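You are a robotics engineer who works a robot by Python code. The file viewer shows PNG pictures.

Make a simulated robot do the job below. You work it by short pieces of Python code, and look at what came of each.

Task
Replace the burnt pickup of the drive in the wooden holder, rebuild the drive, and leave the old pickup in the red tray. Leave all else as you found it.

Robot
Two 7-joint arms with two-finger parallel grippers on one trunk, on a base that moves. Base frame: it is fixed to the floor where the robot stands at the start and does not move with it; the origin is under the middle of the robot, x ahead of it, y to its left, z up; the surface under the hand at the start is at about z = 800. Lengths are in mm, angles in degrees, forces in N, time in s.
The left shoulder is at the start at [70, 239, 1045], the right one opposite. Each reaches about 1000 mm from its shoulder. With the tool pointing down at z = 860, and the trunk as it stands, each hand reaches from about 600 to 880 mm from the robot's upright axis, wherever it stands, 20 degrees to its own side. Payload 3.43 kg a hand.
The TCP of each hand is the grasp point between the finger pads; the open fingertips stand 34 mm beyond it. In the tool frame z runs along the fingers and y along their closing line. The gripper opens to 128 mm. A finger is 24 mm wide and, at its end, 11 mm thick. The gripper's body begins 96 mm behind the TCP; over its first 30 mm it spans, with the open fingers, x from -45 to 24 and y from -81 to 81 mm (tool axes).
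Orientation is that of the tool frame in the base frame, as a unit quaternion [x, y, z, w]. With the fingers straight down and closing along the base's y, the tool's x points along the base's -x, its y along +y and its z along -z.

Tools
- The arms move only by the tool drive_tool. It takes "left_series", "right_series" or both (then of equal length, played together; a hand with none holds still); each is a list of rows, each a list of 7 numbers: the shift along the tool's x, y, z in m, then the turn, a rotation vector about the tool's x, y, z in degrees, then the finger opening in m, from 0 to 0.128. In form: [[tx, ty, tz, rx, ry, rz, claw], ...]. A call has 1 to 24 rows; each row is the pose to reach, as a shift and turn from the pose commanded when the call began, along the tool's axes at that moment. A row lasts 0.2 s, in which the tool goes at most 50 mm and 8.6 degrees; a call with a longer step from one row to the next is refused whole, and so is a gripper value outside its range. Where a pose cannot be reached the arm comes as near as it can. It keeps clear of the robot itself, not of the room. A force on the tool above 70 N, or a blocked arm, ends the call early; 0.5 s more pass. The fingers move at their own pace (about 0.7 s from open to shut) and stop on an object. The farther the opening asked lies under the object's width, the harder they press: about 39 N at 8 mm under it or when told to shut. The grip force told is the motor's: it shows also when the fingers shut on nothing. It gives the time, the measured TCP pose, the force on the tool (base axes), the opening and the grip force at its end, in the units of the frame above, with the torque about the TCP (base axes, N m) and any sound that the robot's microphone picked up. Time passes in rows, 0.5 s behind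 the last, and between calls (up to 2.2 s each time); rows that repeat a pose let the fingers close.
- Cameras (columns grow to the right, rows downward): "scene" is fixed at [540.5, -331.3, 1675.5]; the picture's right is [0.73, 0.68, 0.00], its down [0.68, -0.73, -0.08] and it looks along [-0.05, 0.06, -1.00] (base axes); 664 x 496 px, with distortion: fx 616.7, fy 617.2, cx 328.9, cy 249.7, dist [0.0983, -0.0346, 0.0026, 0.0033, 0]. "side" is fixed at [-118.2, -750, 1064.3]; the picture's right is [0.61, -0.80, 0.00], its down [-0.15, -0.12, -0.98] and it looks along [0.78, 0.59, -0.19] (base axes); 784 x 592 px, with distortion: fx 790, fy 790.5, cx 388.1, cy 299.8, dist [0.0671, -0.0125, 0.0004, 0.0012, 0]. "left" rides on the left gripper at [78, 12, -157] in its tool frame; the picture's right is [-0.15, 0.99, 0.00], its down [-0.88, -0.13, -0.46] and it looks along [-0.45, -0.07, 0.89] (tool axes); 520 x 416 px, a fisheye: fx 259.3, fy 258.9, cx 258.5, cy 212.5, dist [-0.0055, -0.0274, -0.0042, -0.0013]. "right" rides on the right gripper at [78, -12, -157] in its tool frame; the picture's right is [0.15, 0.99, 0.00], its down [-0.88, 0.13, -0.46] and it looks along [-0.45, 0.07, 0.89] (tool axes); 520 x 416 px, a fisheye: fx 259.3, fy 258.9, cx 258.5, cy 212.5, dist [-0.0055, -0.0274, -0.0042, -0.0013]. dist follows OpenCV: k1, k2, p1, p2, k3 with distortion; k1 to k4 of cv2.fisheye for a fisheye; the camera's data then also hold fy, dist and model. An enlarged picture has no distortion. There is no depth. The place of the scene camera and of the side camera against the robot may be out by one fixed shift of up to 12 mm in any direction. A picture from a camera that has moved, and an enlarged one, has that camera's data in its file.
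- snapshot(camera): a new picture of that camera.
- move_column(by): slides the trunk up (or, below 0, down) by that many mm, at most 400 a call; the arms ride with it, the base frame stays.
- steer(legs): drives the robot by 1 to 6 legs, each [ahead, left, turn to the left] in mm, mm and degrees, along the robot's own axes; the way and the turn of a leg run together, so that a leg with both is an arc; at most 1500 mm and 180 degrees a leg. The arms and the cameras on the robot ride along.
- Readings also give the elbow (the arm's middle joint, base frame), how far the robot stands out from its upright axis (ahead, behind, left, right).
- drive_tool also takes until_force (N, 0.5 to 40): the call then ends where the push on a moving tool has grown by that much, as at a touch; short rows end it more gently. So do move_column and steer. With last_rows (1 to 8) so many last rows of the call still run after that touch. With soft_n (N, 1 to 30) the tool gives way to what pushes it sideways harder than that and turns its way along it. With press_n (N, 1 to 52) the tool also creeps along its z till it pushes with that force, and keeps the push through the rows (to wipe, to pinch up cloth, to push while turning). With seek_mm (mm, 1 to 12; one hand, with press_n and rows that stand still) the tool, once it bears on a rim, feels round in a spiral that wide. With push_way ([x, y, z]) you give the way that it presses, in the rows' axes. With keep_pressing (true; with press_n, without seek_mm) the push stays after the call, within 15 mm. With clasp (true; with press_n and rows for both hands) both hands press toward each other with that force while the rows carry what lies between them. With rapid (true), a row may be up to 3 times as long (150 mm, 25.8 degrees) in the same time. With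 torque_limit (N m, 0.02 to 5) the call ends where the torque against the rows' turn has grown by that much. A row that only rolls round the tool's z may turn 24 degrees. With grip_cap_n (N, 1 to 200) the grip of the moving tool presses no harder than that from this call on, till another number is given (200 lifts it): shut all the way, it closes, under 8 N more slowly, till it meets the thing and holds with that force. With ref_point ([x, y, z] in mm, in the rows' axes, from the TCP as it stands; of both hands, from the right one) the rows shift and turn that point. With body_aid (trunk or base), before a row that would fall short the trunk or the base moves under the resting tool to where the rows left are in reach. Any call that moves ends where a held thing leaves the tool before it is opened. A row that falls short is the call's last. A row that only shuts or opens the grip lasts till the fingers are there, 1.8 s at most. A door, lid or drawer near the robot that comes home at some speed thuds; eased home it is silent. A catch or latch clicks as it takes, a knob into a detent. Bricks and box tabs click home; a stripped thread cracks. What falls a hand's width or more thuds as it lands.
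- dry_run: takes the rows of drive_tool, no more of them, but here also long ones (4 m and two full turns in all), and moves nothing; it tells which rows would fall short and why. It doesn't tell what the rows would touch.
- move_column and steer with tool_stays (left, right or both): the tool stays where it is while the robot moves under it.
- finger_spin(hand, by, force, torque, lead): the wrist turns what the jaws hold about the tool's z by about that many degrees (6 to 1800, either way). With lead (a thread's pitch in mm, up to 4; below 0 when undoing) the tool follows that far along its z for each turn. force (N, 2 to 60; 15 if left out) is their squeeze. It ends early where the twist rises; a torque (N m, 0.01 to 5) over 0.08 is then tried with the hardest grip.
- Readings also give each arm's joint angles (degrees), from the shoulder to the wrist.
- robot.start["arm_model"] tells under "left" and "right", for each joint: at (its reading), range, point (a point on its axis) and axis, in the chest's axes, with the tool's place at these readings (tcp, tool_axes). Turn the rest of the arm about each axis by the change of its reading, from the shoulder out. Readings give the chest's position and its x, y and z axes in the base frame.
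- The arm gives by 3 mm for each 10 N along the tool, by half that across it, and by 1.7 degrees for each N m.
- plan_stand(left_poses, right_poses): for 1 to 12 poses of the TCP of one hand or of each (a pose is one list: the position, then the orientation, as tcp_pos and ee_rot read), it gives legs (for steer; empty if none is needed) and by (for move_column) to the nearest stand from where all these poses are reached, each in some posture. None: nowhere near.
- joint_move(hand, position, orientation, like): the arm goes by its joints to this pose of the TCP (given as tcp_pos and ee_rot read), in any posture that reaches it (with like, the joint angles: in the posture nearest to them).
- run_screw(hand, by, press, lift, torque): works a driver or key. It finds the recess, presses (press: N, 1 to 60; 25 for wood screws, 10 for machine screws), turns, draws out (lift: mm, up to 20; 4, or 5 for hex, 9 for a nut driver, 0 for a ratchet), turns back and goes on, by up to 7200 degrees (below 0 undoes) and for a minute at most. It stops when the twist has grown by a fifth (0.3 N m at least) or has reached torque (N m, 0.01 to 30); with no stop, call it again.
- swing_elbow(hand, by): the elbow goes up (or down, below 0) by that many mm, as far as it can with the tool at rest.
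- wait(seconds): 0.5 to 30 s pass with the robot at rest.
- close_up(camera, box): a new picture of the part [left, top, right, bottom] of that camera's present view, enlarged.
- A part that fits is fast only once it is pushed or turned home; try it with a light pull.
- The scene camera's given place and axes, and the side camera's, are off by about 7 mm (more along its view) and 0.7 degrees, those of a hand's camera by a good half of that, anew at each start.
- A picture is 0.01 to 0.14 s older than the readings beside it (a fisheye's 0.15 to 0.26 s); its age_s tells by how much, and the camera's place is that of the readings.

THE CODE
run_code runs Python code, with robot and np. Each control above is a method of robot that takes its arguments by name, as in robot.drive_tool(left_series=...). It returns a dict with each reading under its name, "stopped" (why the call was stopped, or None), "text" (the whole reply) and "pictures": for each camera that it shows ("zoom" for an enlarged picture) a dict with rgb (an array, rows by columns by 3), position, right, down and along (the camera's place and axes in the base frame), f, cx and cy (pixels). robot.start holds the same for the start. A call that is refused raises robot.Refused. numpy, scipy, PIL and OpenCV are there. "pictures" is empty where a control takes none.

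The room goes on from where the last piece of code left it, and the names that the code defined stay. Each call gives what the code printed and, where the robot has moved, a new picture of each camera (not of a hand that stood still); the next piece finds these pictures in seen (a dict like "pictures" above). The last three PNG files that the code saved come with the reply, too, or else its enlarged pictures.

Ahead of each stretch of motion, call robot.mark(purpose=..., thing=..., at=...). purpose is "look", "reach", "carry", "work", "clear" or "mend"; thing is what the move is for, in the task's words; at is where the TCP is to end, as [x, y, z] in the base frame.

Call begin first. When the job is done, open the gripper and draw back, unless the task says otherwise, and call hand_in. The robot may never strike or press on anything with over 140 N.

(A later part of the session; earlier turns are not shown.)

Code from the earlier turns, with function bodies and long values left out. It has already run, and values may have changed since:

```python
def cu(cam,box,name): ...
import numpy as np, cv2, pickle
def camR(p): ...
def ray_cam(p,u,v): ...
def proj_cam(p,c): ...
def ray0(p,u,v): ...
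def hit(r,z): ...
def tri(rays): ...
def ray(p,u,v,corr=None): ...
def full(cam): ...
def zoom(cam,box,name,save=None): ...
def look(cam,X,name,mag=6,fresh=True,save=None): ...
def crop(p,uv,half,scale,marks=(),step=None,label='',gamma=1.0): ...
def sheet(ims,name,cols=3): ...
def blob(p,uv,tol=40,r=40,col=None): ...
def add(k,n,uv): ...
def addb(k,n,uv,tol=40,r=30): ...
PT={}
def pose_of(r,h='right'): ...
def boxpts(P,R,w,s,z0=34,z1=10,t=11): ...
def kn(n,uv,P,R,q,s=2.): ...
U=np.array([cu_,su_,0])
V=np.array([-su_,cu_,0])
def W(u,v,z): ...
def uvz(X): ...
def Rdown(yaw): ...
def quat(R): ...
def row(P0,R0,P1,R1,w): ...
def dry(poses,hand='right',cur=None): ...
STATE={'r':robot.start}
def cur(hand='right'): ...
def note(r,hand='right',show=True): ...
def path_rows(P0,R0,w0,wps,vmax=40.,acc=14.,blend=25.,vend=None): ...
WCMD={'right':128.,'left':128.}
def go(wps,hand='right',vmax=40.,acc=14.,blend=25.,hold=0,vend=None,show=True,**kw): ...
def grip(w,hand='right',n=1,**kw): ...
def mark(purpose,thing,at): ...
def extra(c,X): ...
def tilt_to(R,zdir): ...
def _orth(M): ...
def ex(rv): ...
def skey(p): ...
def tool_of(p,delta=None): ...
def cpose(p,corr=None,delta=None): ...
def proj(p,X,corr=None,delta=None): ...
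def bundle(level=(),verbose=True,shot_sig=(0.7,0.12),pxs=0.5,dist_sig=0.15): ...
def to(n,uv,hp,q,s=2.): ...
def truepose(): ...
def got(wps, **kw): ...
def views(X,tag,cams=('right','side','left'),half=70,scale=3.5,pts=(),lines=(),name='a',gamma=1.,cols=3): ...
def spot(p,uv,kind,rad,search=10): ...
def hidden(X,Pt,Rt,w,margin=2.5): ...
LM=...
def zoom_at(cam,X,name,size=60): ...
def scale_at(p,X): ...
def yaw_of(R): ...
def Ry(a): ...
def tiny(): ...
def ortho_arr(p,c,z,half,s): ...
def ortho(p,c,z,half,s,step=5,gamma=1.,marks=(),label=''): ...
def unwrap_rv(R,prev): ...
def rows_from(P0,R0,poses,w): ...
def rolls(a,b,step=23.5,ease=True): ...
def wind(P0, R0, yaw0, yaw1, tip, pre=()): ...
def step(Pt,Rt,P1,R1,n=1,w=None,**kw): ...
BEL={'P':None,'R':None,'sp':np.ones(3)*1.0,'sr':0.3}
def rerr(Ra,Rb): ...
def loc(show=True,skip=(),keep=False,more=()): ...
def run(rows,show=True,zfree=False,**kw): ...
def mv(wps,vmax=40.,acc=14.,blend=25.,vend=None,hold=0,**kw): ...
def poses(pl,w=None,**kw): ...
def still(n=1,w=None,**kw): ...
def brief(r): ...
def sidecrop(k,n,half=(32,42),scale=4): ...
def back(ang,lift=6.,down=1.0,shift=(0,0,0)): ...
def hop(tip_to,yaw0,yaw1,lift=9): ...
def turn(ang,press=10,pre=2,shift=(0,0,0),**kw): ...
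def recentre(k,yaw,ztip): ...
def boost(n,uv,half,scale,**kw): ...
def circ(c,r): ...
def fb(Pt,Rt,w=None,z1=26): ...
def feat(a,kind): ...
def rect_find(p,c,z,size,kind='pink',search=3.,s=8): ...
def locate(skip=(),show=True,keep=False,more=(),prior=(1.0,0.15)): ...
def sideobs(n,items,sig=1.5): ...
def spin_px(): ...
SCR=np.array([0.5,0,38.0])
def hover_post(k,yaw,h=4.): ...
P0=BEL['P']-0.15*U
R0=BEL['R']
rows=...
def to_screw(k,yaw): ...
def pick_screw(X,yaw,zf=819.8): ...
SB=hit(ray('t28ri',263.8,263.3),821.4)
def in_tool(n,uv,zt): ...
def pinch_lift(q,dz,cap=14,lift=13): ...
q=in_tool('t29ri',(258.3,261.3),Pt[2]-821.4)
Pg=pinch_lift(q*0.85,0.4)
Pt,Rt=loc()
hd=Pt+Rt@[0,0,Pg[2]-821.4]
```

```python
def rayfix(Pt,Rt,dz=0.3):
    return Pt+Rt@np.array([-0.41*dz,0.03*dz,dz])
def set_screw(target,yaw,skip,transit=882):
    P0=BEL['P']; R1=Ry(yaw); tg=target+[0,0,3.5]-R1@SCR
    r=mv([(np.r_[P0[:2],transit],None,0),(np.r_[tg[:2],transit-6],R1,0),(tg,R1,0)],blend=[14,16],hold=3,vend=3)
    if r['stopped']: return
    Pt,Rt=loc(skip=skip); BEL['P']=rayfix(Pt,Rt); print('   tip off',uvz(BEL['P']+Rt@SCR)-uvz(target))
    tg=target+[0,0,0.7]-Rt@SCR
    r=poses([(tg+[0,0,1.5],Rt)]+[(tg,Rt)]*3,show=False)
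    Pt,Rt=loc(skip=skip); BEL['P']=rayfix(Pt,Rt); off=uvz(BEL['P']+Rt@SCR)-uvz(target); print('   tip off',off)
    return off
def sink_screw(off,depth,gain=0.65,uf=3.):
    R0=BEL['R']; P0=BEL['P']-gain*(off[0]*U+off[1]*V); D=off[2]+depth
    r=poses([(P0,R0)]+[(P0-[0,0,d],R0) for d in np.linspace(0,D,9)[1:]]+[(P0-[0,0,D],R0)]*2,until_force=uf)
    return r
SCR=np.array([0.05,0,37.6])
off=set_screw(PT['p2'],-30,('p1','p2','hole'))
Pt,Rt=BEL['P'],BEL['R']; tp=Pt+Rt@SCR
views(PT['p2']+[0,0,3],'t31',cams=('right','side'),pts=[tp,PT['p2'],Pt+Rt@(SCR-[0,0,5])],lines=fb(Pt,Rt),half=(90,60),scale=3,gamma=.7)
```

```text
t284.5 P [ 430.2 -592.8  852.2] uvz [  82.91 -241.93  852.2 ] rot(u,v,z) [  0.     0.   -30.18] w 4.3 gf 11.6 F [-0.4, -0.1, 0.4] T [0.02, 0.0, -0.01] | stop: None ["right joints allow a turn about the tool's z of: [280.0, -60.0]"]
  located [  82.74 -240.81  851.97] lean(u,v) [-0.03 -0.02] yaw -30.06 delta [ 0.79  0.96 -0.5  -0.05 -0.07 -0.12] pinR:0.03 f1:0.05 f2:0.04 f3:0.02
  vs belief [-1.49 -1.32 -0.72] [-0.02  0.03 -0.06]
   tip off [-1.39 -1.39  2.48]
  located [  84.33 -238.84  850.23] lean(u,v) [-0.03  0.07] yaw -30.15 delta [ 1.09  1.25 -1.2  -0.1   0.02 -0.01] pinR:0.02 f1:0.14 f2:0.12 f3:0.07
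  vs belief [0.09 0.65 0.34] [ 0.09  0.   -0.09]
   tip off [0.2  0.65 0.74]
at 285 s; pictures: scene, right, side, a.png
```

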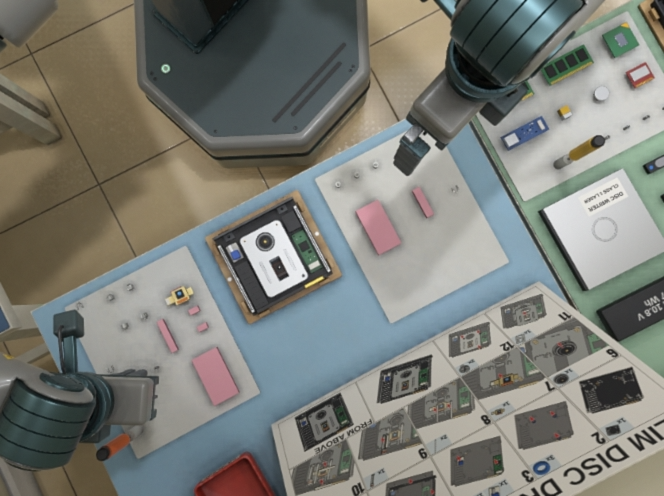

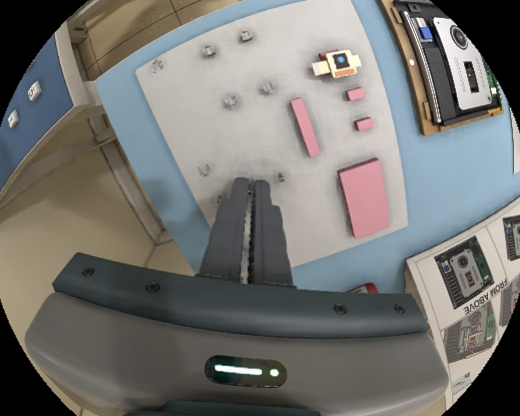

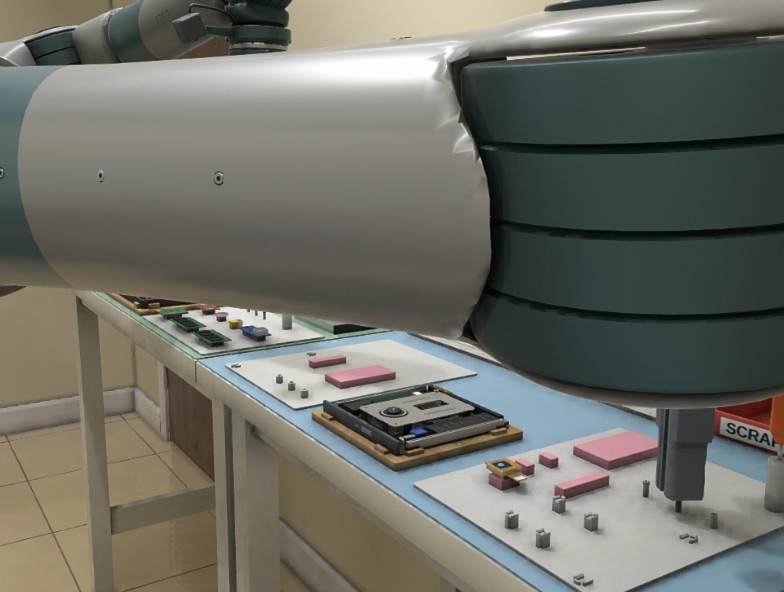

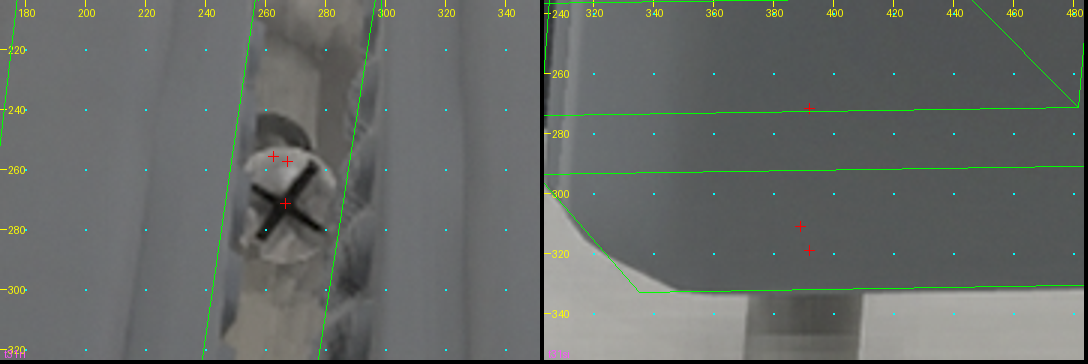

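```python
r=sink_screw(off,3.6,gain=0.8)
Pt,Rt=loc(skip=('p1','p2','hole')); BEL['P']=rayfix(Pt,Rt); print('tip',uvz(BEL['P']+Rt@SCR)-uvz(PT['p2']))
Pt,Rt=BEL['P'],BEL['R']; tp=Pt+Rt@SCR
views(PT['p2']+[0,0,3],'t32',cams=('right',),pts=[tp,PT['p2'],Pt+Rt@(SCR-[0,0,5])],half=(40,50),scale=4,gamma=.7)
```

```text
t287.0 P [ 433.1 -590.9  851.1] uvz [  84.98 -239.15  851.1 ] rot(u,v,z) [ -0.11  -0.02 -30.18] w 4.3 gf 11.8 F [-0.3, 0.9, 0.9] T [0.02, 0.04, 0.0] | stop: stopped in row 6 (right hand): the force on the tool changed by as much as was asked; the commanded pose now lies on the row's line, as far along as the tool got ["right joints allow a turn about the tool's z of: [280.0, -60.0]", "stopped in row 6 (right hand): the force on the tool changed by as much as was asked; the commanded pose now lies on the row's line, as far along as the tool got"]
  located [  84.75 -238.91  850.43] lean(u,v) [-0.04  0.02] yaw -30.14 delta [ 1.15  0.62 -0.32 -0.07 -0.16 -0.  ] pinR:0.06 f1:0.10 f2:0.07 f3:0.08
  vs belief [ 0.47  0.5  -0.67] [-0.05  0.01  0.01]
tip [0.62 0.55 0.94]
at 287 s; pictures: scene, side, a.png
```

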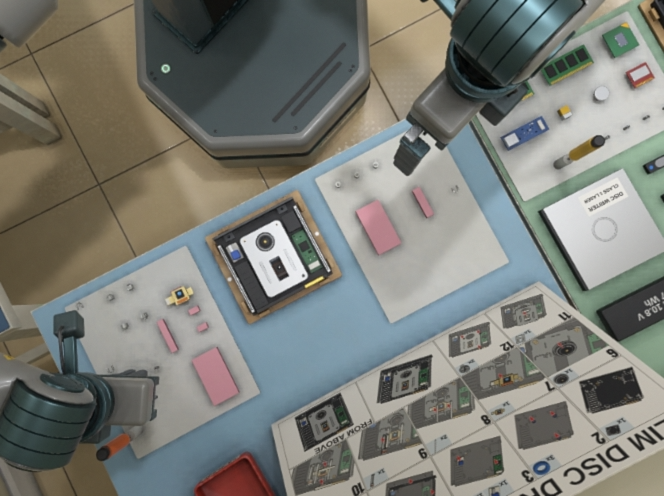

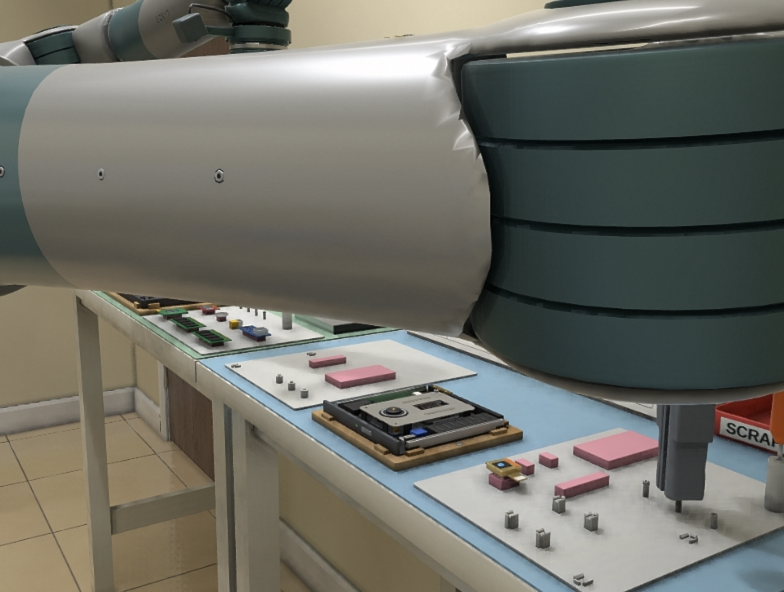

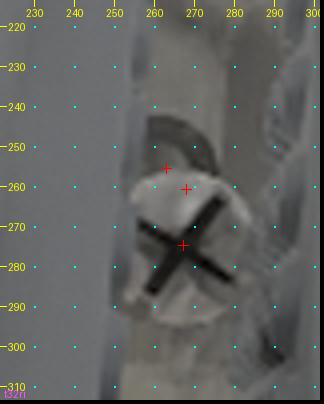

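```python
def slide_in(off,depth,uf=4.,over=1.35):
    R0=BEL['R']; P0=BEL['P']; e=-(off[0]*U+off[1]*V); h=off[2]
    prof=[(.45,h*.5),(.7,h),(1.0,h+.25),(over,h+.5),(1.1,h+.9),(1.0,h+1.4),(1.0,h+2.1),(1.0,h+2.8)]
    prof=[p for p in prof if p[1]<h+depth]+[(1.0,h+depth)]*3
    return poses([(P0+a*e-[0,0,d],R0) for a,d in prof],until_force=uf)
def tipoff(target,skip):
    Pt,Rt=loc(skip=skip,show=False); BEL['P']=rayfix(Pt,Rt); off=uvz(BEL['P']+Rt@SCR)-uvz(target); print('   tip off',off); return off
def handview(target,tag,name='a'):
    Pt,Rt=BEL['P'],BEL['R']; views(target+[0,0,3],tag,cams=('right',),pts=[Pt+Rt@SCR,target,Pt+Rt@(SCR-[0,0,5])],half=(40,45),scale=4,gamma=.7,name=name)
off=uvz(BEL['P']+Rt@SCR)-uvz(PT['p2'])
r=slide_in(off,3.7)
off=tipoff(PT['p2'],('p1','p2','hole')); handview(PT['p2'],'t33')
```

```text
t289.1 P [ 433.2 -591.   850.7] uvz [  85.11 -239.21  850.7 ] rot(u,v,z) [  0.     0.   -30.18] w 4.3 gf 11.4 F [1.0, 1.2, 0.3] T [-0.02, -0.01, 0.0] | stop: stopped in row 8 (right hand): the force on the tool changed by as much as was asked; the commanded pose now lies on the row's line, as far along as the tool got ["right joints allow a turn about the tool's z of: [280.0, -60.0]", "stopped in row 8 (right hand): the force on the tool changed by as much as was asked; the commanded pose now lies on the row's line, as far along as the tool got"]
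   tip off [0.74 0.51 0.61]
at 289 s; pictures: scene, side, a.png
```

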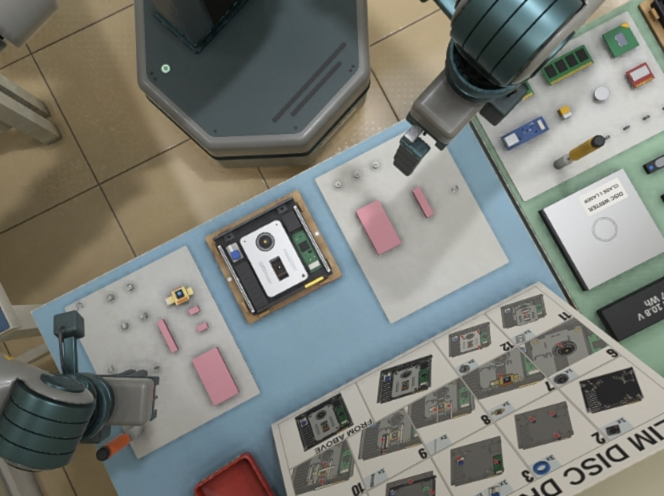

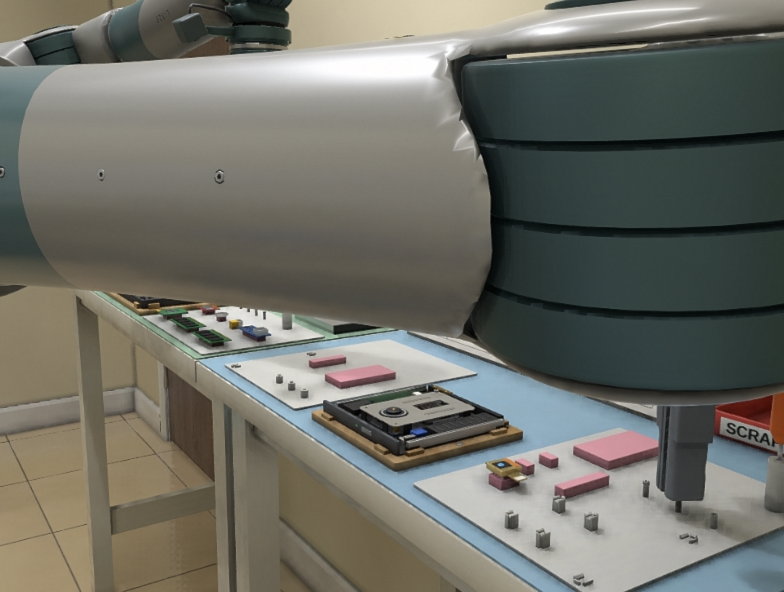

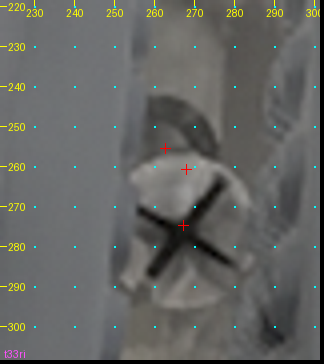

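```python
def hopfix(off,h,gain=1.0,up=2.5):
    R0=BEL['R']; P0=BEL['P']; P1=P0-gain*(off[0]*U+off[1]*V)+[0,0,h-off[2]]
    top=np.r_[P1[:2],max(P0[2],P1[2])+up]
    return poses([(np.r_[P0[:2]*.6+P1[:2]*.4,top[2]],R0),(top,R0),((top+P1)/2,R0),(P1,R0),(P1,R0),(P1,R0)],show=False)
mark('mend','near left screw to its post',PT['p2']+[0,0,34])
# the command already lies where the last call aimed: over the hole
BEL['P']=BEL['P']-(0.62*U+0.55*V)
r=hopfix(np.array([0.12,-0.04,0.3]),1.6)
off=tipoff(PT['p2'],('p1','p2','hole')); print(r['right_ft_force']); handview(PT['p2'],'t34')
```

```text
tip off [0.27 0.11 1.64]
[0.1, -0.3, 0.4]
at 290 s; pictures: scene, side, a.png
```

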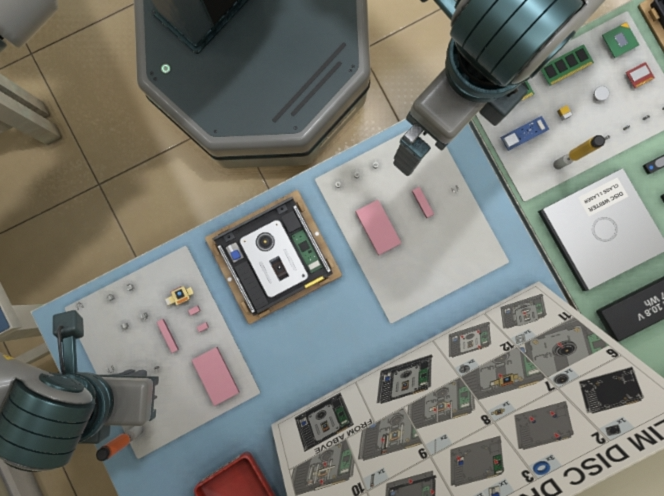

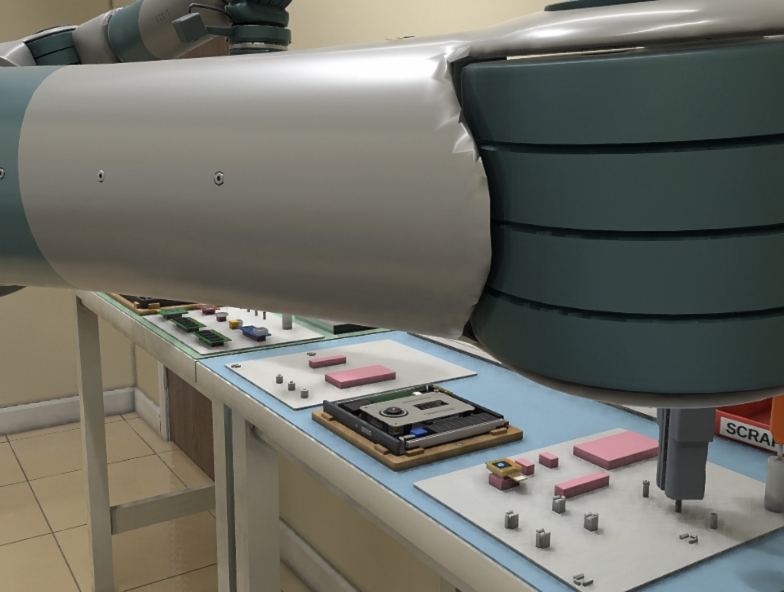

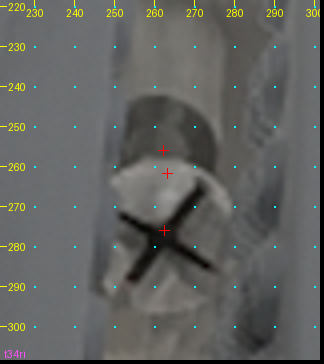

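```python
SCR=np.array([-0.35,0,38.2])
def peck(off,depth,gain=1.0,up=1.5,uf=3.):
    R0=BEL['R']; P0=BEL['P']; P1=P0-gain*(off[0]*U+off[1]*V)
    top=P1+[0,0,up]; D=off[2]+depth
    pl=[(top,R0),(top,R0)]+[(top-[0,0,d],R0) for d in np.linspace(0,up+D,10)[1:]]+[(P1-[0,0,D],R0)]*2
    return poses(pl,until_force=uf,show=False)
off=uvz(BEL['P']+BEL['R']@SCR)-uvz(PT['p2']); print(off)
r=peck(off,3.6); print(brief(r))
off=tipoff(PT['p2'],('p1','p2','hole')); handview(PT['p2'],'t35')
```

```text
[ 0.62 -0.09  1.04]
t293 z847.4 F[-0.9, 0.8, 0.7] T[0.01, 0.06, 0.0]  []
   tip off [ 0.28  0.17 -3.43]
at 293 s; pictures: scene, right, side, a.png
```

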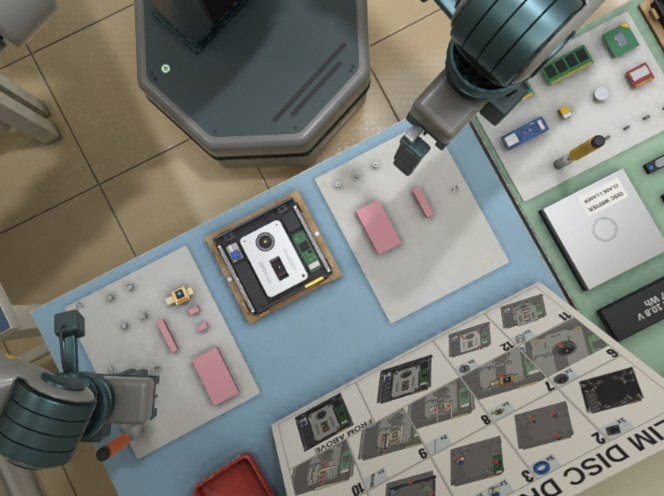

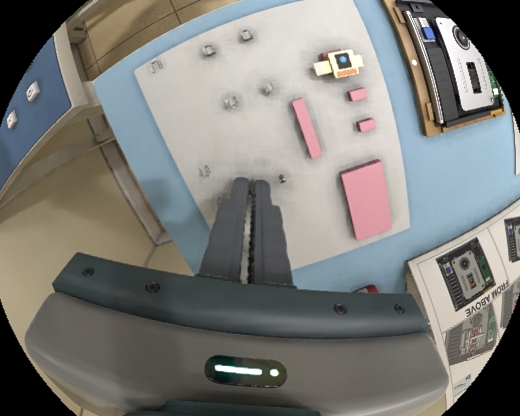

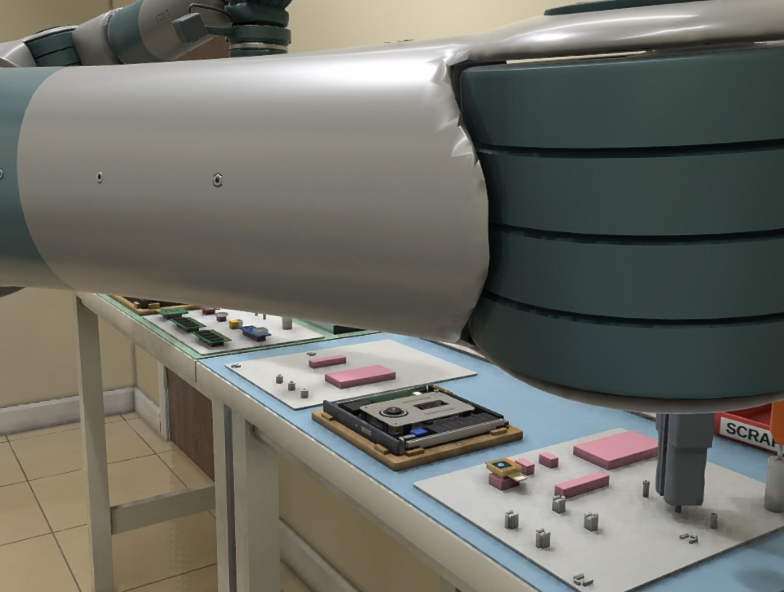

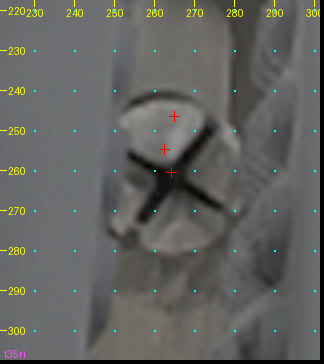

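```python
def release(w=12,down=0.3):
    P0=BEL['P']; R0=BEL['R']
    rows=rows_from(P0,R0,[(P0-[0,0,down],R0)],0)+rows_from(P0,R0,[(P0-[0,0,down],R0)]*3,w)
    return run(rows,show=False)
mark('clear','near left screw',BEL['P']+[0,0,20])
release()
LM.pop('p1',None);LM.pop('p2',None);LM.pop('hole',None)
Pt,Rt=to_screw('sC',51); print(STATE['r']['right_joint angles'])
views(PT['sC']+[0,0,2],'t36',cams=('right','side'),pts=[PT['sC']+[0,0,1.8]],lines=fb(Pt,Rt),half=(100,70),scale=3,gamma=.7)
sheet([sidecrop('p1','x',scale=3),sidecrop('p2','x',scale=3)],'b')
```

```text
t298.2 P [ 505.5 -336.3  862.4] uvz [ 65.34  24.82 862.4 ] rot(u,v,z) [-0.12 -0.02 51.09] w 12.0 gf 0.2 F [-0.1, -0.4, 0.5] T [-0.02, -0.03, -0.02] | stop: None ["right joints allow a turn about the tool's z of: [340.0, -10.0]"]
  located [ 65.64  24.38 861.81] lean(u,v) [-0.04 -0.16] yaw 51.11 delta [-1.21 -1.5  -0.72 -0.02 -0.07  0.05] pinR:0.15 pinL:0.16 spin:0.12 w1:0.37 f2:0.17 f4:0.16
  vs belief [-0.26 -0.6   0.81] [-0.16  0.04  0.11]
[-51.2, 124.2, 48.5, 120.2, -75.8, 73.4, -156.4]
at 298 s; pictures: scene, right, side, a.png, b.png
```

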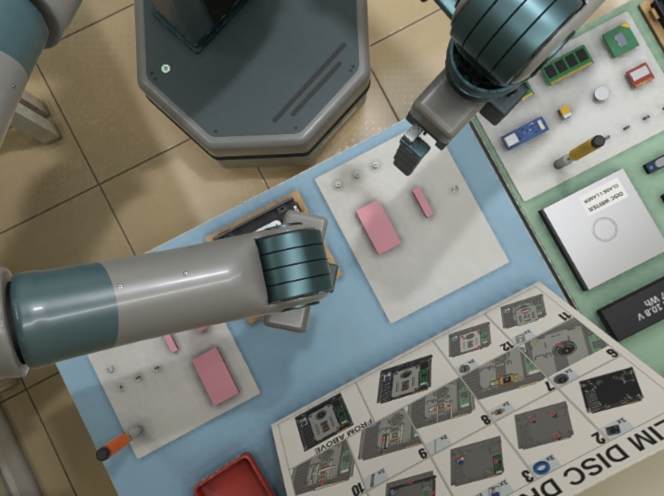

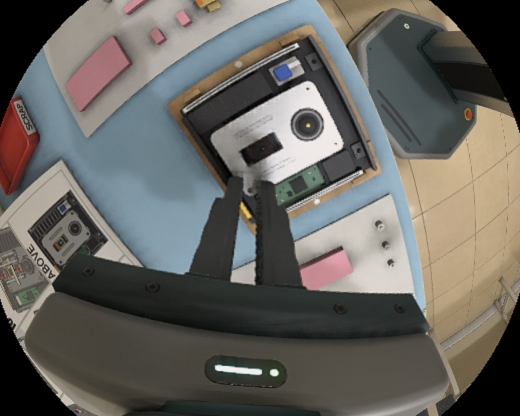

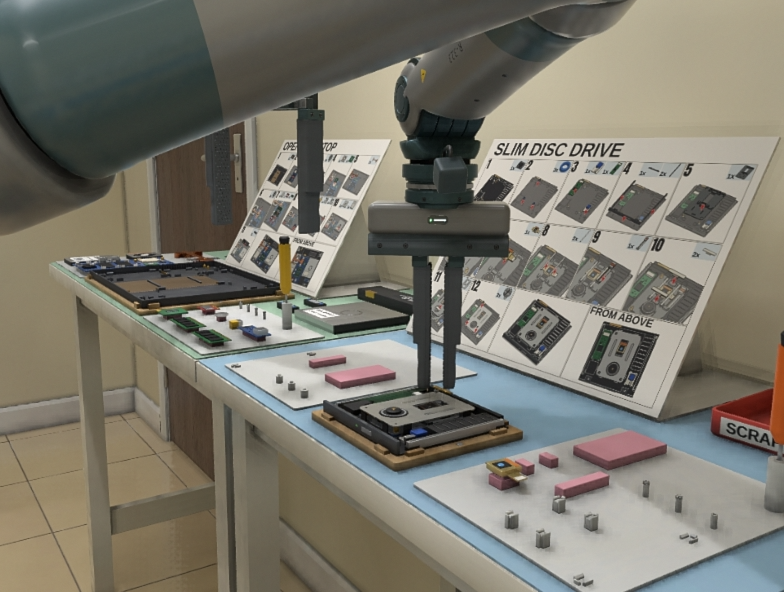

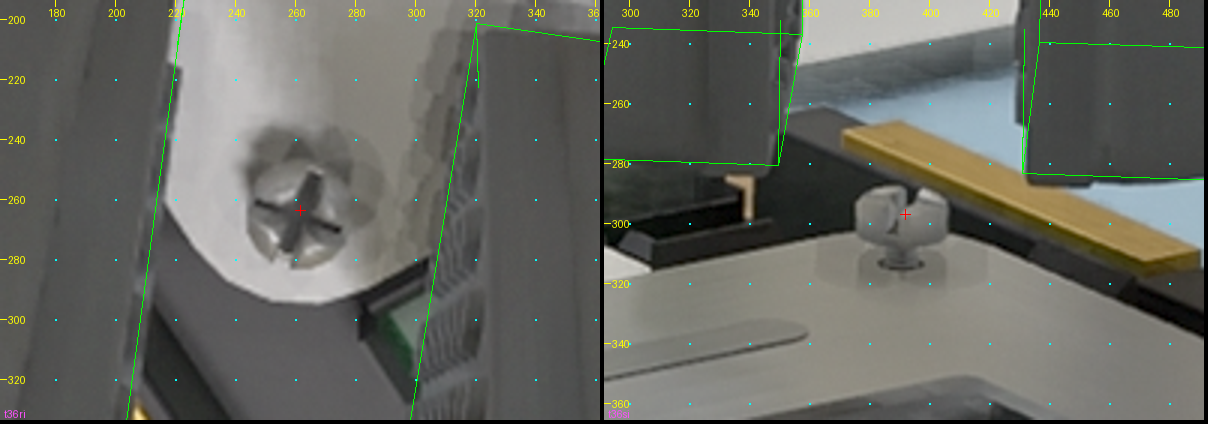

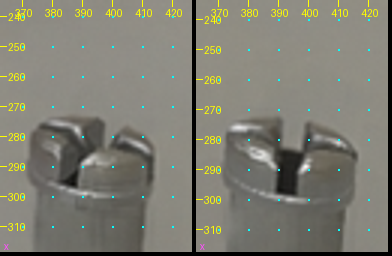

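```python
SCc=hit(ray('t36ri',260.3,265.3),821.4); print(uvz(SCc))
d=pick_screw(SCc,52,zf=820.0)
Pt,Rt=BEL['P'],BEL['R']
views(SCc,'t37',cams=('right','side'),pts=[SCc,Pt+Rt@[0,0,32.5]],lines=fb(Pt,Rt),half=(70,60),scale=3,gamma=.7)
```

```text
[ 66.16  25.05 821.4 ]
t299.7 P [ 505.  -335.8  854.9] uvz [ 64.7   25.11 854.9 ] rot(u,v,z) [ 0.3  -0.31 51.82] w 12.1 gf 0.0 F [-0.9, -0.4, 3.8] T [-0.07, -0.02, -0.01] | stop: None ["right joints allow a turn about the tool's z of: [340.0, -10.0]"]
  located [ 66.52  24.9  854.24] lean(u,v) [0.08 0.14] yaw 51.75 delta [ 0.13  0.35  0.52  0.1   0.08 -0.07] pinR:0.12 pinL:0.07 spin:0.54 w1:0.30 f2:0.04
  vs belief [ 0.36 -0.15  0.24] [ 0.14 -0.08 -0.25]
left to go [-0.36  0.15 -0.24]
at 300 s; pictures: scene, right, side, a.png
```

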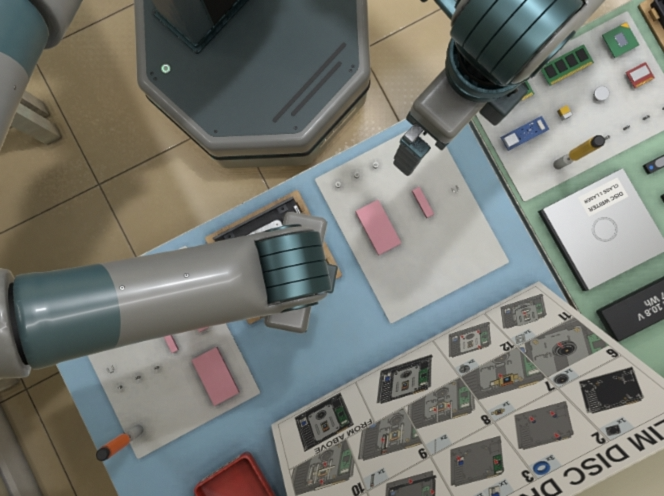

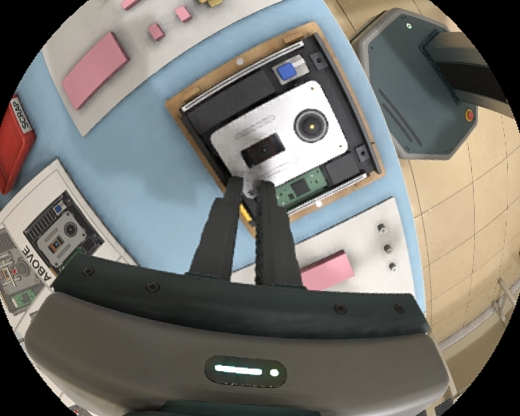

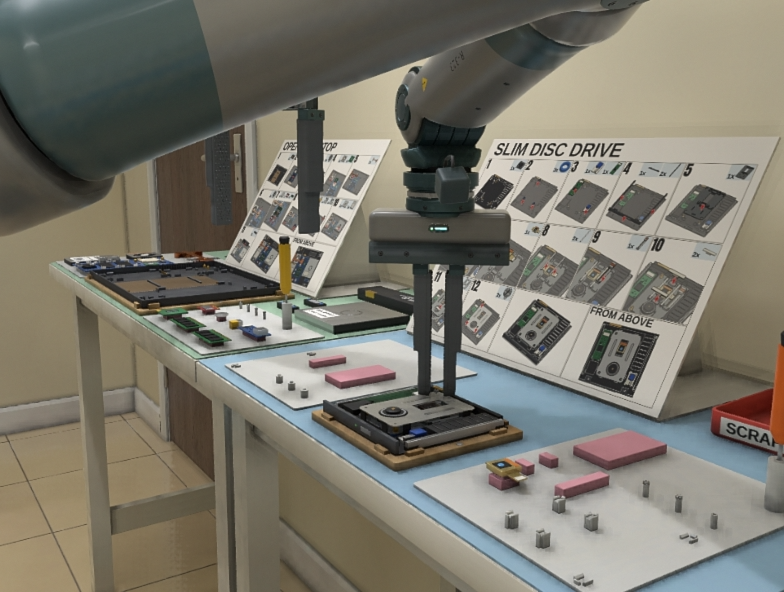

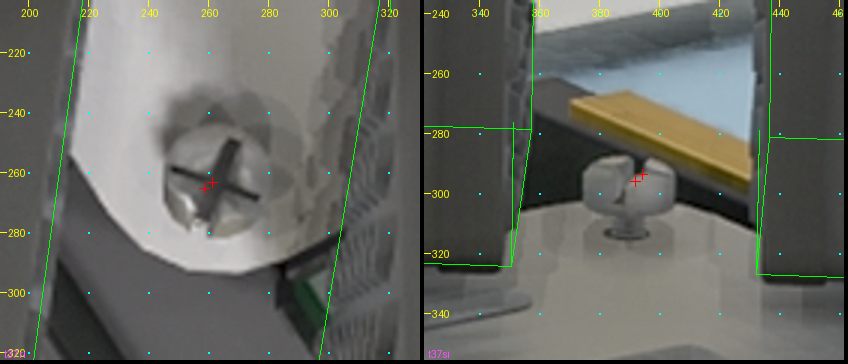

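```python
q=in_tool('t37ri',(262,263),Pt[2]-821.4); print(q)
mark('carry','far screw to its post',PT['p3']+[0,0,34])
Pg=pinch_lift(q*0.8,-0.6,cap=18)
Pt,Rt=loc(); hd=Pt+Rt@[0,0,33]
views(hd,'t38',cams=('right','side'),pts=[hd,Pt+Rt@[0,0,38]],lines=fb(Pt,Rt),half=(40,55),scale=5,gamma=.7)
```

```text
[ 0.25  0.44 32.84]
t301.6 P [ 505.4 -335.1  855.4] uvz [ 64.83  25.91 855.4 ] rot(u,v,z) [ 0.39 -0.17 51.82] w 4.1 gf 20.0 F [1.1, -0.3, 3.0] T [0.0, -0.01, -0.03] | stop: None ["right joints allow a turn about the tool's z of: [340.0, -10.0]"]
  located [ 65.61  25.28 854.41] lean(u,v) [0.02 0.3 ] yaw 51.72 delta [-0.66 -0.45 -1.14  0.04  0.06  0.01] pinR:0.18 pinL:0.20 spin:0.54 w1:0.34 f2:0.12
  vs belief [-0.51  0.32 -0.43] [ 0.16  0.06 -0.03]
t303.2 P [ 505.5 -335.8  867.5] uvz [ 65.17  25.28 867.5 ] rot(u,v,z) [ 0.3  -0.31 51.82] w 4.1 gf 20.4 F [0.3, -0.2, -0.5] T [0.02, -0.01, 0.02] | stop: None ["right joints allow a turn about the tool's z of: [340.0, -10.0]"]
  located [ 65.68  25.31 867.19] lean(u,v) [0.03 0.36] yaw 51.70 delta [ 0.28 -0.35 -0.76 -0.14 -0.    0.01] pinR:0.24 pinL:0.28 spin:0.46 w1:0.24 w2:0.30 f2:0.02 f4:0.17
  vs belief [ 0.07  0.03 -0.23] [ 0.06 -0.01 -0.02]
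at 303 s; pictures: scene, right, side, a.png
```

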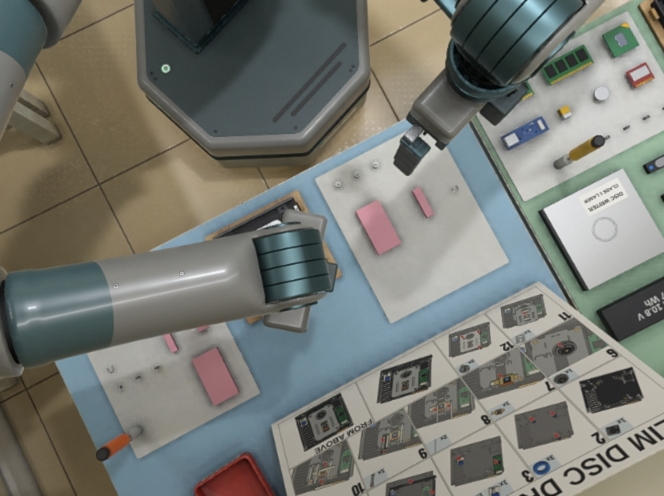

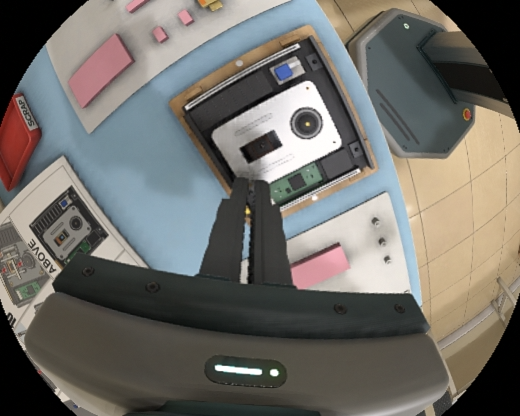

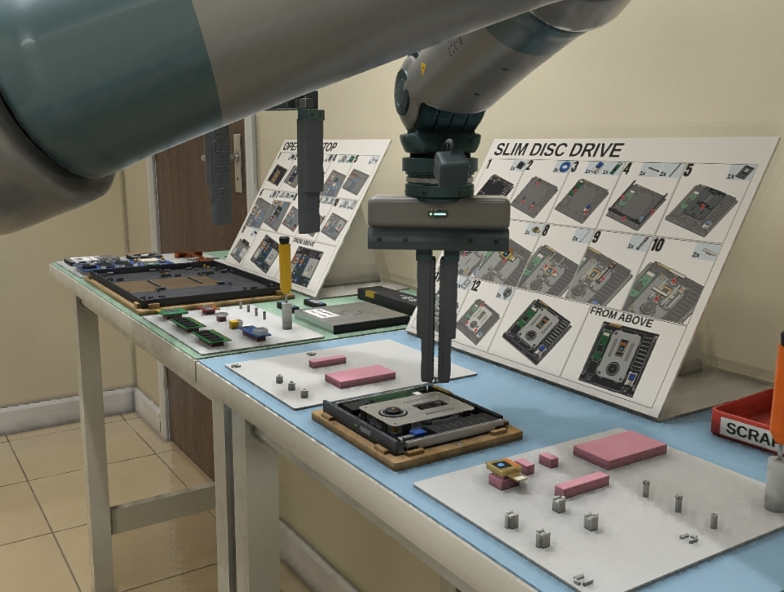

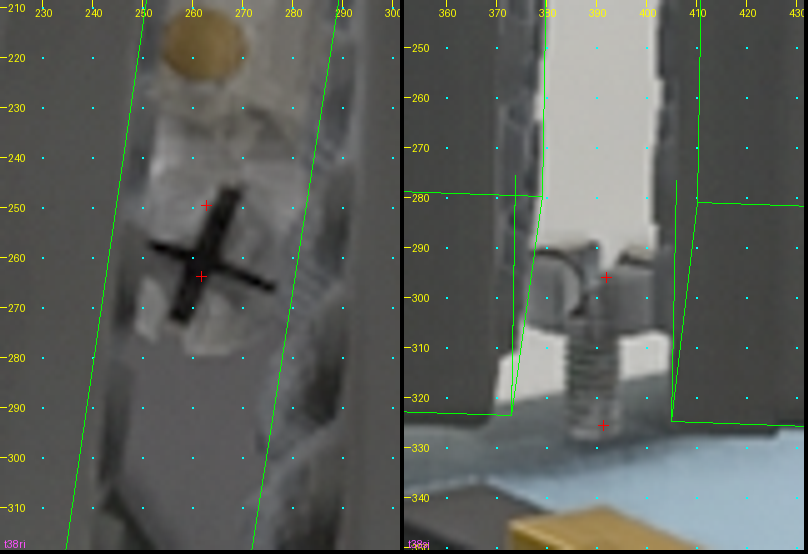

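```python
SCR=np.array([0.5,0.05,37.9])
def set_screw(target,yaw,skip,transit=882):
    P0=BEL['P']; R1=Ry(yaw); tg=target+[0,0,5]-R1@SCR
    r=mv([(np.r_[P0[:2],transit],None,0),(np.r_[(P0[:2]+tg[:2])/2,transit],R1,0),(np.r_[tg[:2],transit-6],R1,0),(tg,R1,0)],blend=[14,40,16],hold=3,vend=3)
    if r['stopped']: return
    off=tipoff(target,skip); Rt=BEL['R']
    tg=target+[0,0,1.5]-Rt@SCR
    r=poses([(tg+[0,0,3],Rt),(tg+[0,0,1.5],Rt)]+[(tg,Rt)]*3,show=False)
    return tipoff(target,skip)
off=set_screw(PT['p3'],-10,('p3',))
handview(PT['p3'],'t39')
```

```text
t307.4 P [ 423.4 -617.4  855.5] uvz [  85.   -267.37  855.5 ] rot(u,v,z) [-0.17 -0.38 -9.89] w 4.1 gf 21.0 F [0.6, 0.1, -0.2] T [-0.01, 0.01, -0.01] | stop: None ["right joints allow a turn about the tool's z of: [300.0, -30.0]"]
   tip off [ 1.24 -0.11  4.39]
   tip off [0.56 0.51 2.28]
at 308 s; pictures: scene, right, side, a.png
```

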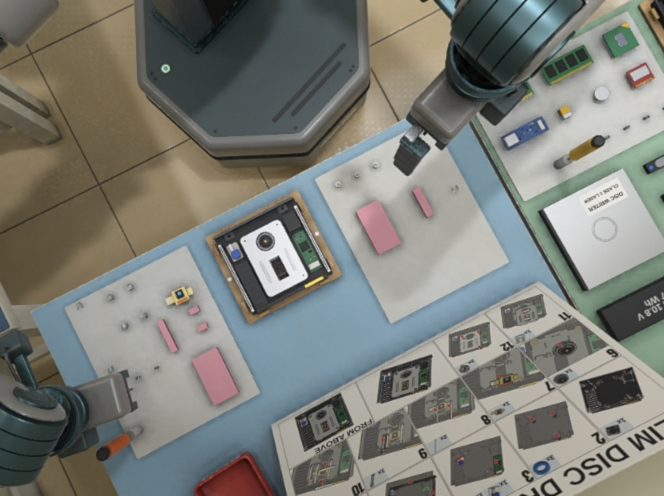

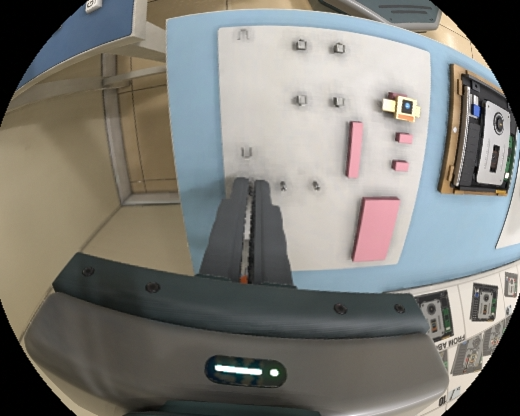

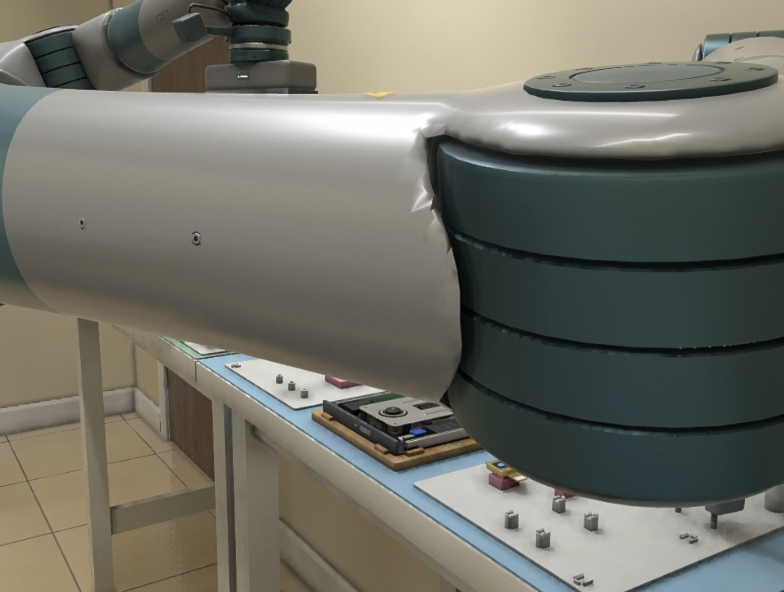

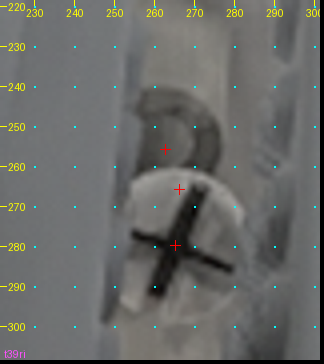

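```python
r=peck(off+[0.2,-0.03,0],3.6,up=1.0,gain=1.0); print(brief(r))
off=tipoff(PT['p3'],('p3',)); handview(PT['p3'],'t40')
```

```text
t311 z847.0 F[1.6, -1.6, -0.6] T[-0.02, -0.03, -0.01]  []
   tip off [-0.16  0.19 -3.47]
at 311 s; pictures: scene, right, side, a.png
```

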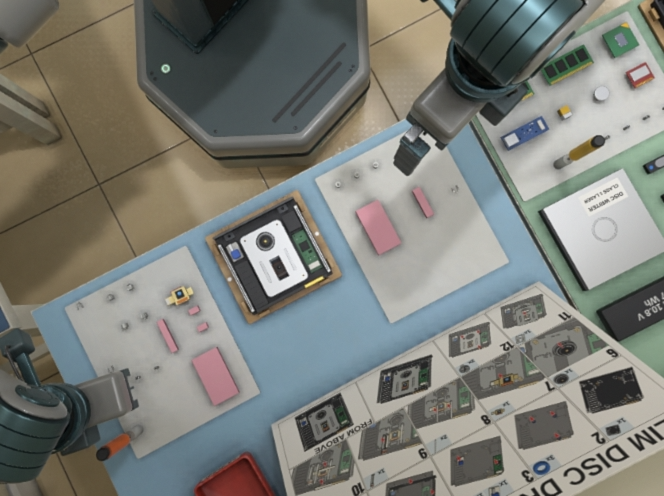

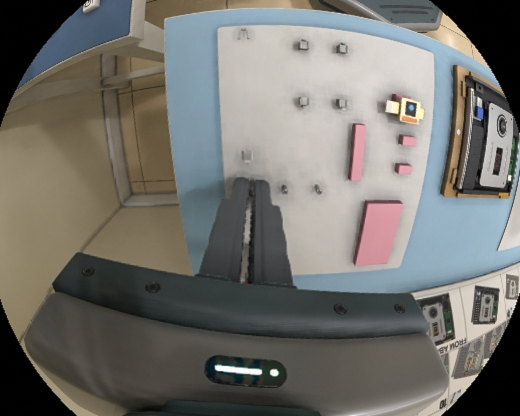

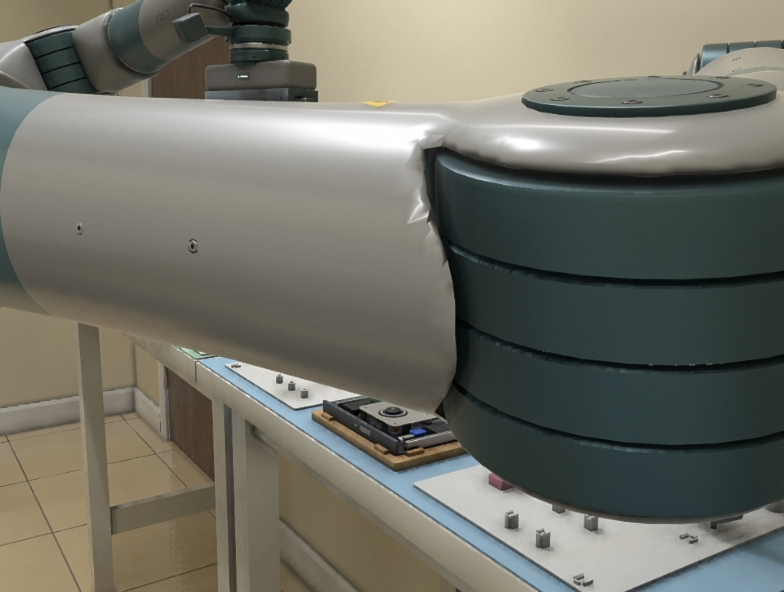

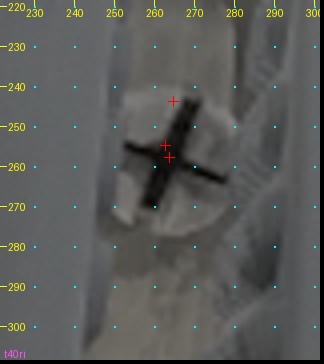

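```python
mark('clear','far screw',BEL['P']+[0,0,35])
release(); LM.pop('p3',None)
P0=BEL['P']; hov=W(26,0,826+34)
mark('reach','cover',W(26,0,850))
r=mv([(np.r_[P0[:2],885],None,12),(np.r_[hov[:2],885],Ry(0),72),(hov,Ry(0),72)],blend=[18,20],vend=4)
print(r['right_elbow'])
r=note(robot.swing_elbow(hand='right',by=130)); print(r['right_elbow'],r['right_joint angles'])
r=note(robot.wait(seconds=0.5),show=False)
BEL['sp']=np.ones(3)*2
Pt,Rt=loc()
look('right',W(26,0,818.5),'r41',mag=3.2,fresh=False)
sheet([ortho('r41',(26,0),818.5,(52,45),6,step=10),ortho('s0a',(30,-40),814,(40,20),7,step=10,gamma=.6),ortho('d0a',(30,-40),814,(40,20),7,step=10,gamma=.6)],'a')
sheet([sidecrop(k,'x',scale=3) for k in('p1','p2','p3')],'b')
```

```text
t315.2 P [ 460.5 -346.6  860.3] uvz [ 26.63  -0.34 860.3 ] rot(u,v,z) [-0.25  0.07 -0.15] w 71.2 gf 0.0 F [-0.1, -0.1, 0.4] T [-0.01, -0.01, 0.03] | stop: None ["right joints allow a turn about the tool's z of: [290.0, -70.0]"]
[253.6, -600.4, 1189.8]
t316.6 P [ 460.5 -346.5  860.5] uvz [ 26.6   -0.25 860.5 ] rot(u,v,z) [-0.15  0.21 -0.15] w 71.2 gf 0.0 F [0.6, 0.0, -0.2] T [-0.01, -0.01, 0.03] | stop: None []
[258.5, -510.8, 1317.7] [-29.2, 139.7, 13.2, 127.8, -64.8, 47.1, -112.7]
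  located [ 26.02  -0.35 860.12] lean(u,v) [-0.12 -0.06] yaw -0.07 delta [ 0.09  0.33 -0.1  -0.08 -0.14  0.05] pinR:0.15 pinL:0.20 spin:0.47 w1:0.48 f1:0.04 f2:0.07 f3:0.08
  vs belief [ 0.02 -0.35  0.12] [-0.06  0.12 -0.07]
at 317 s; pictures: scene, right, side, a.png, b.png
```

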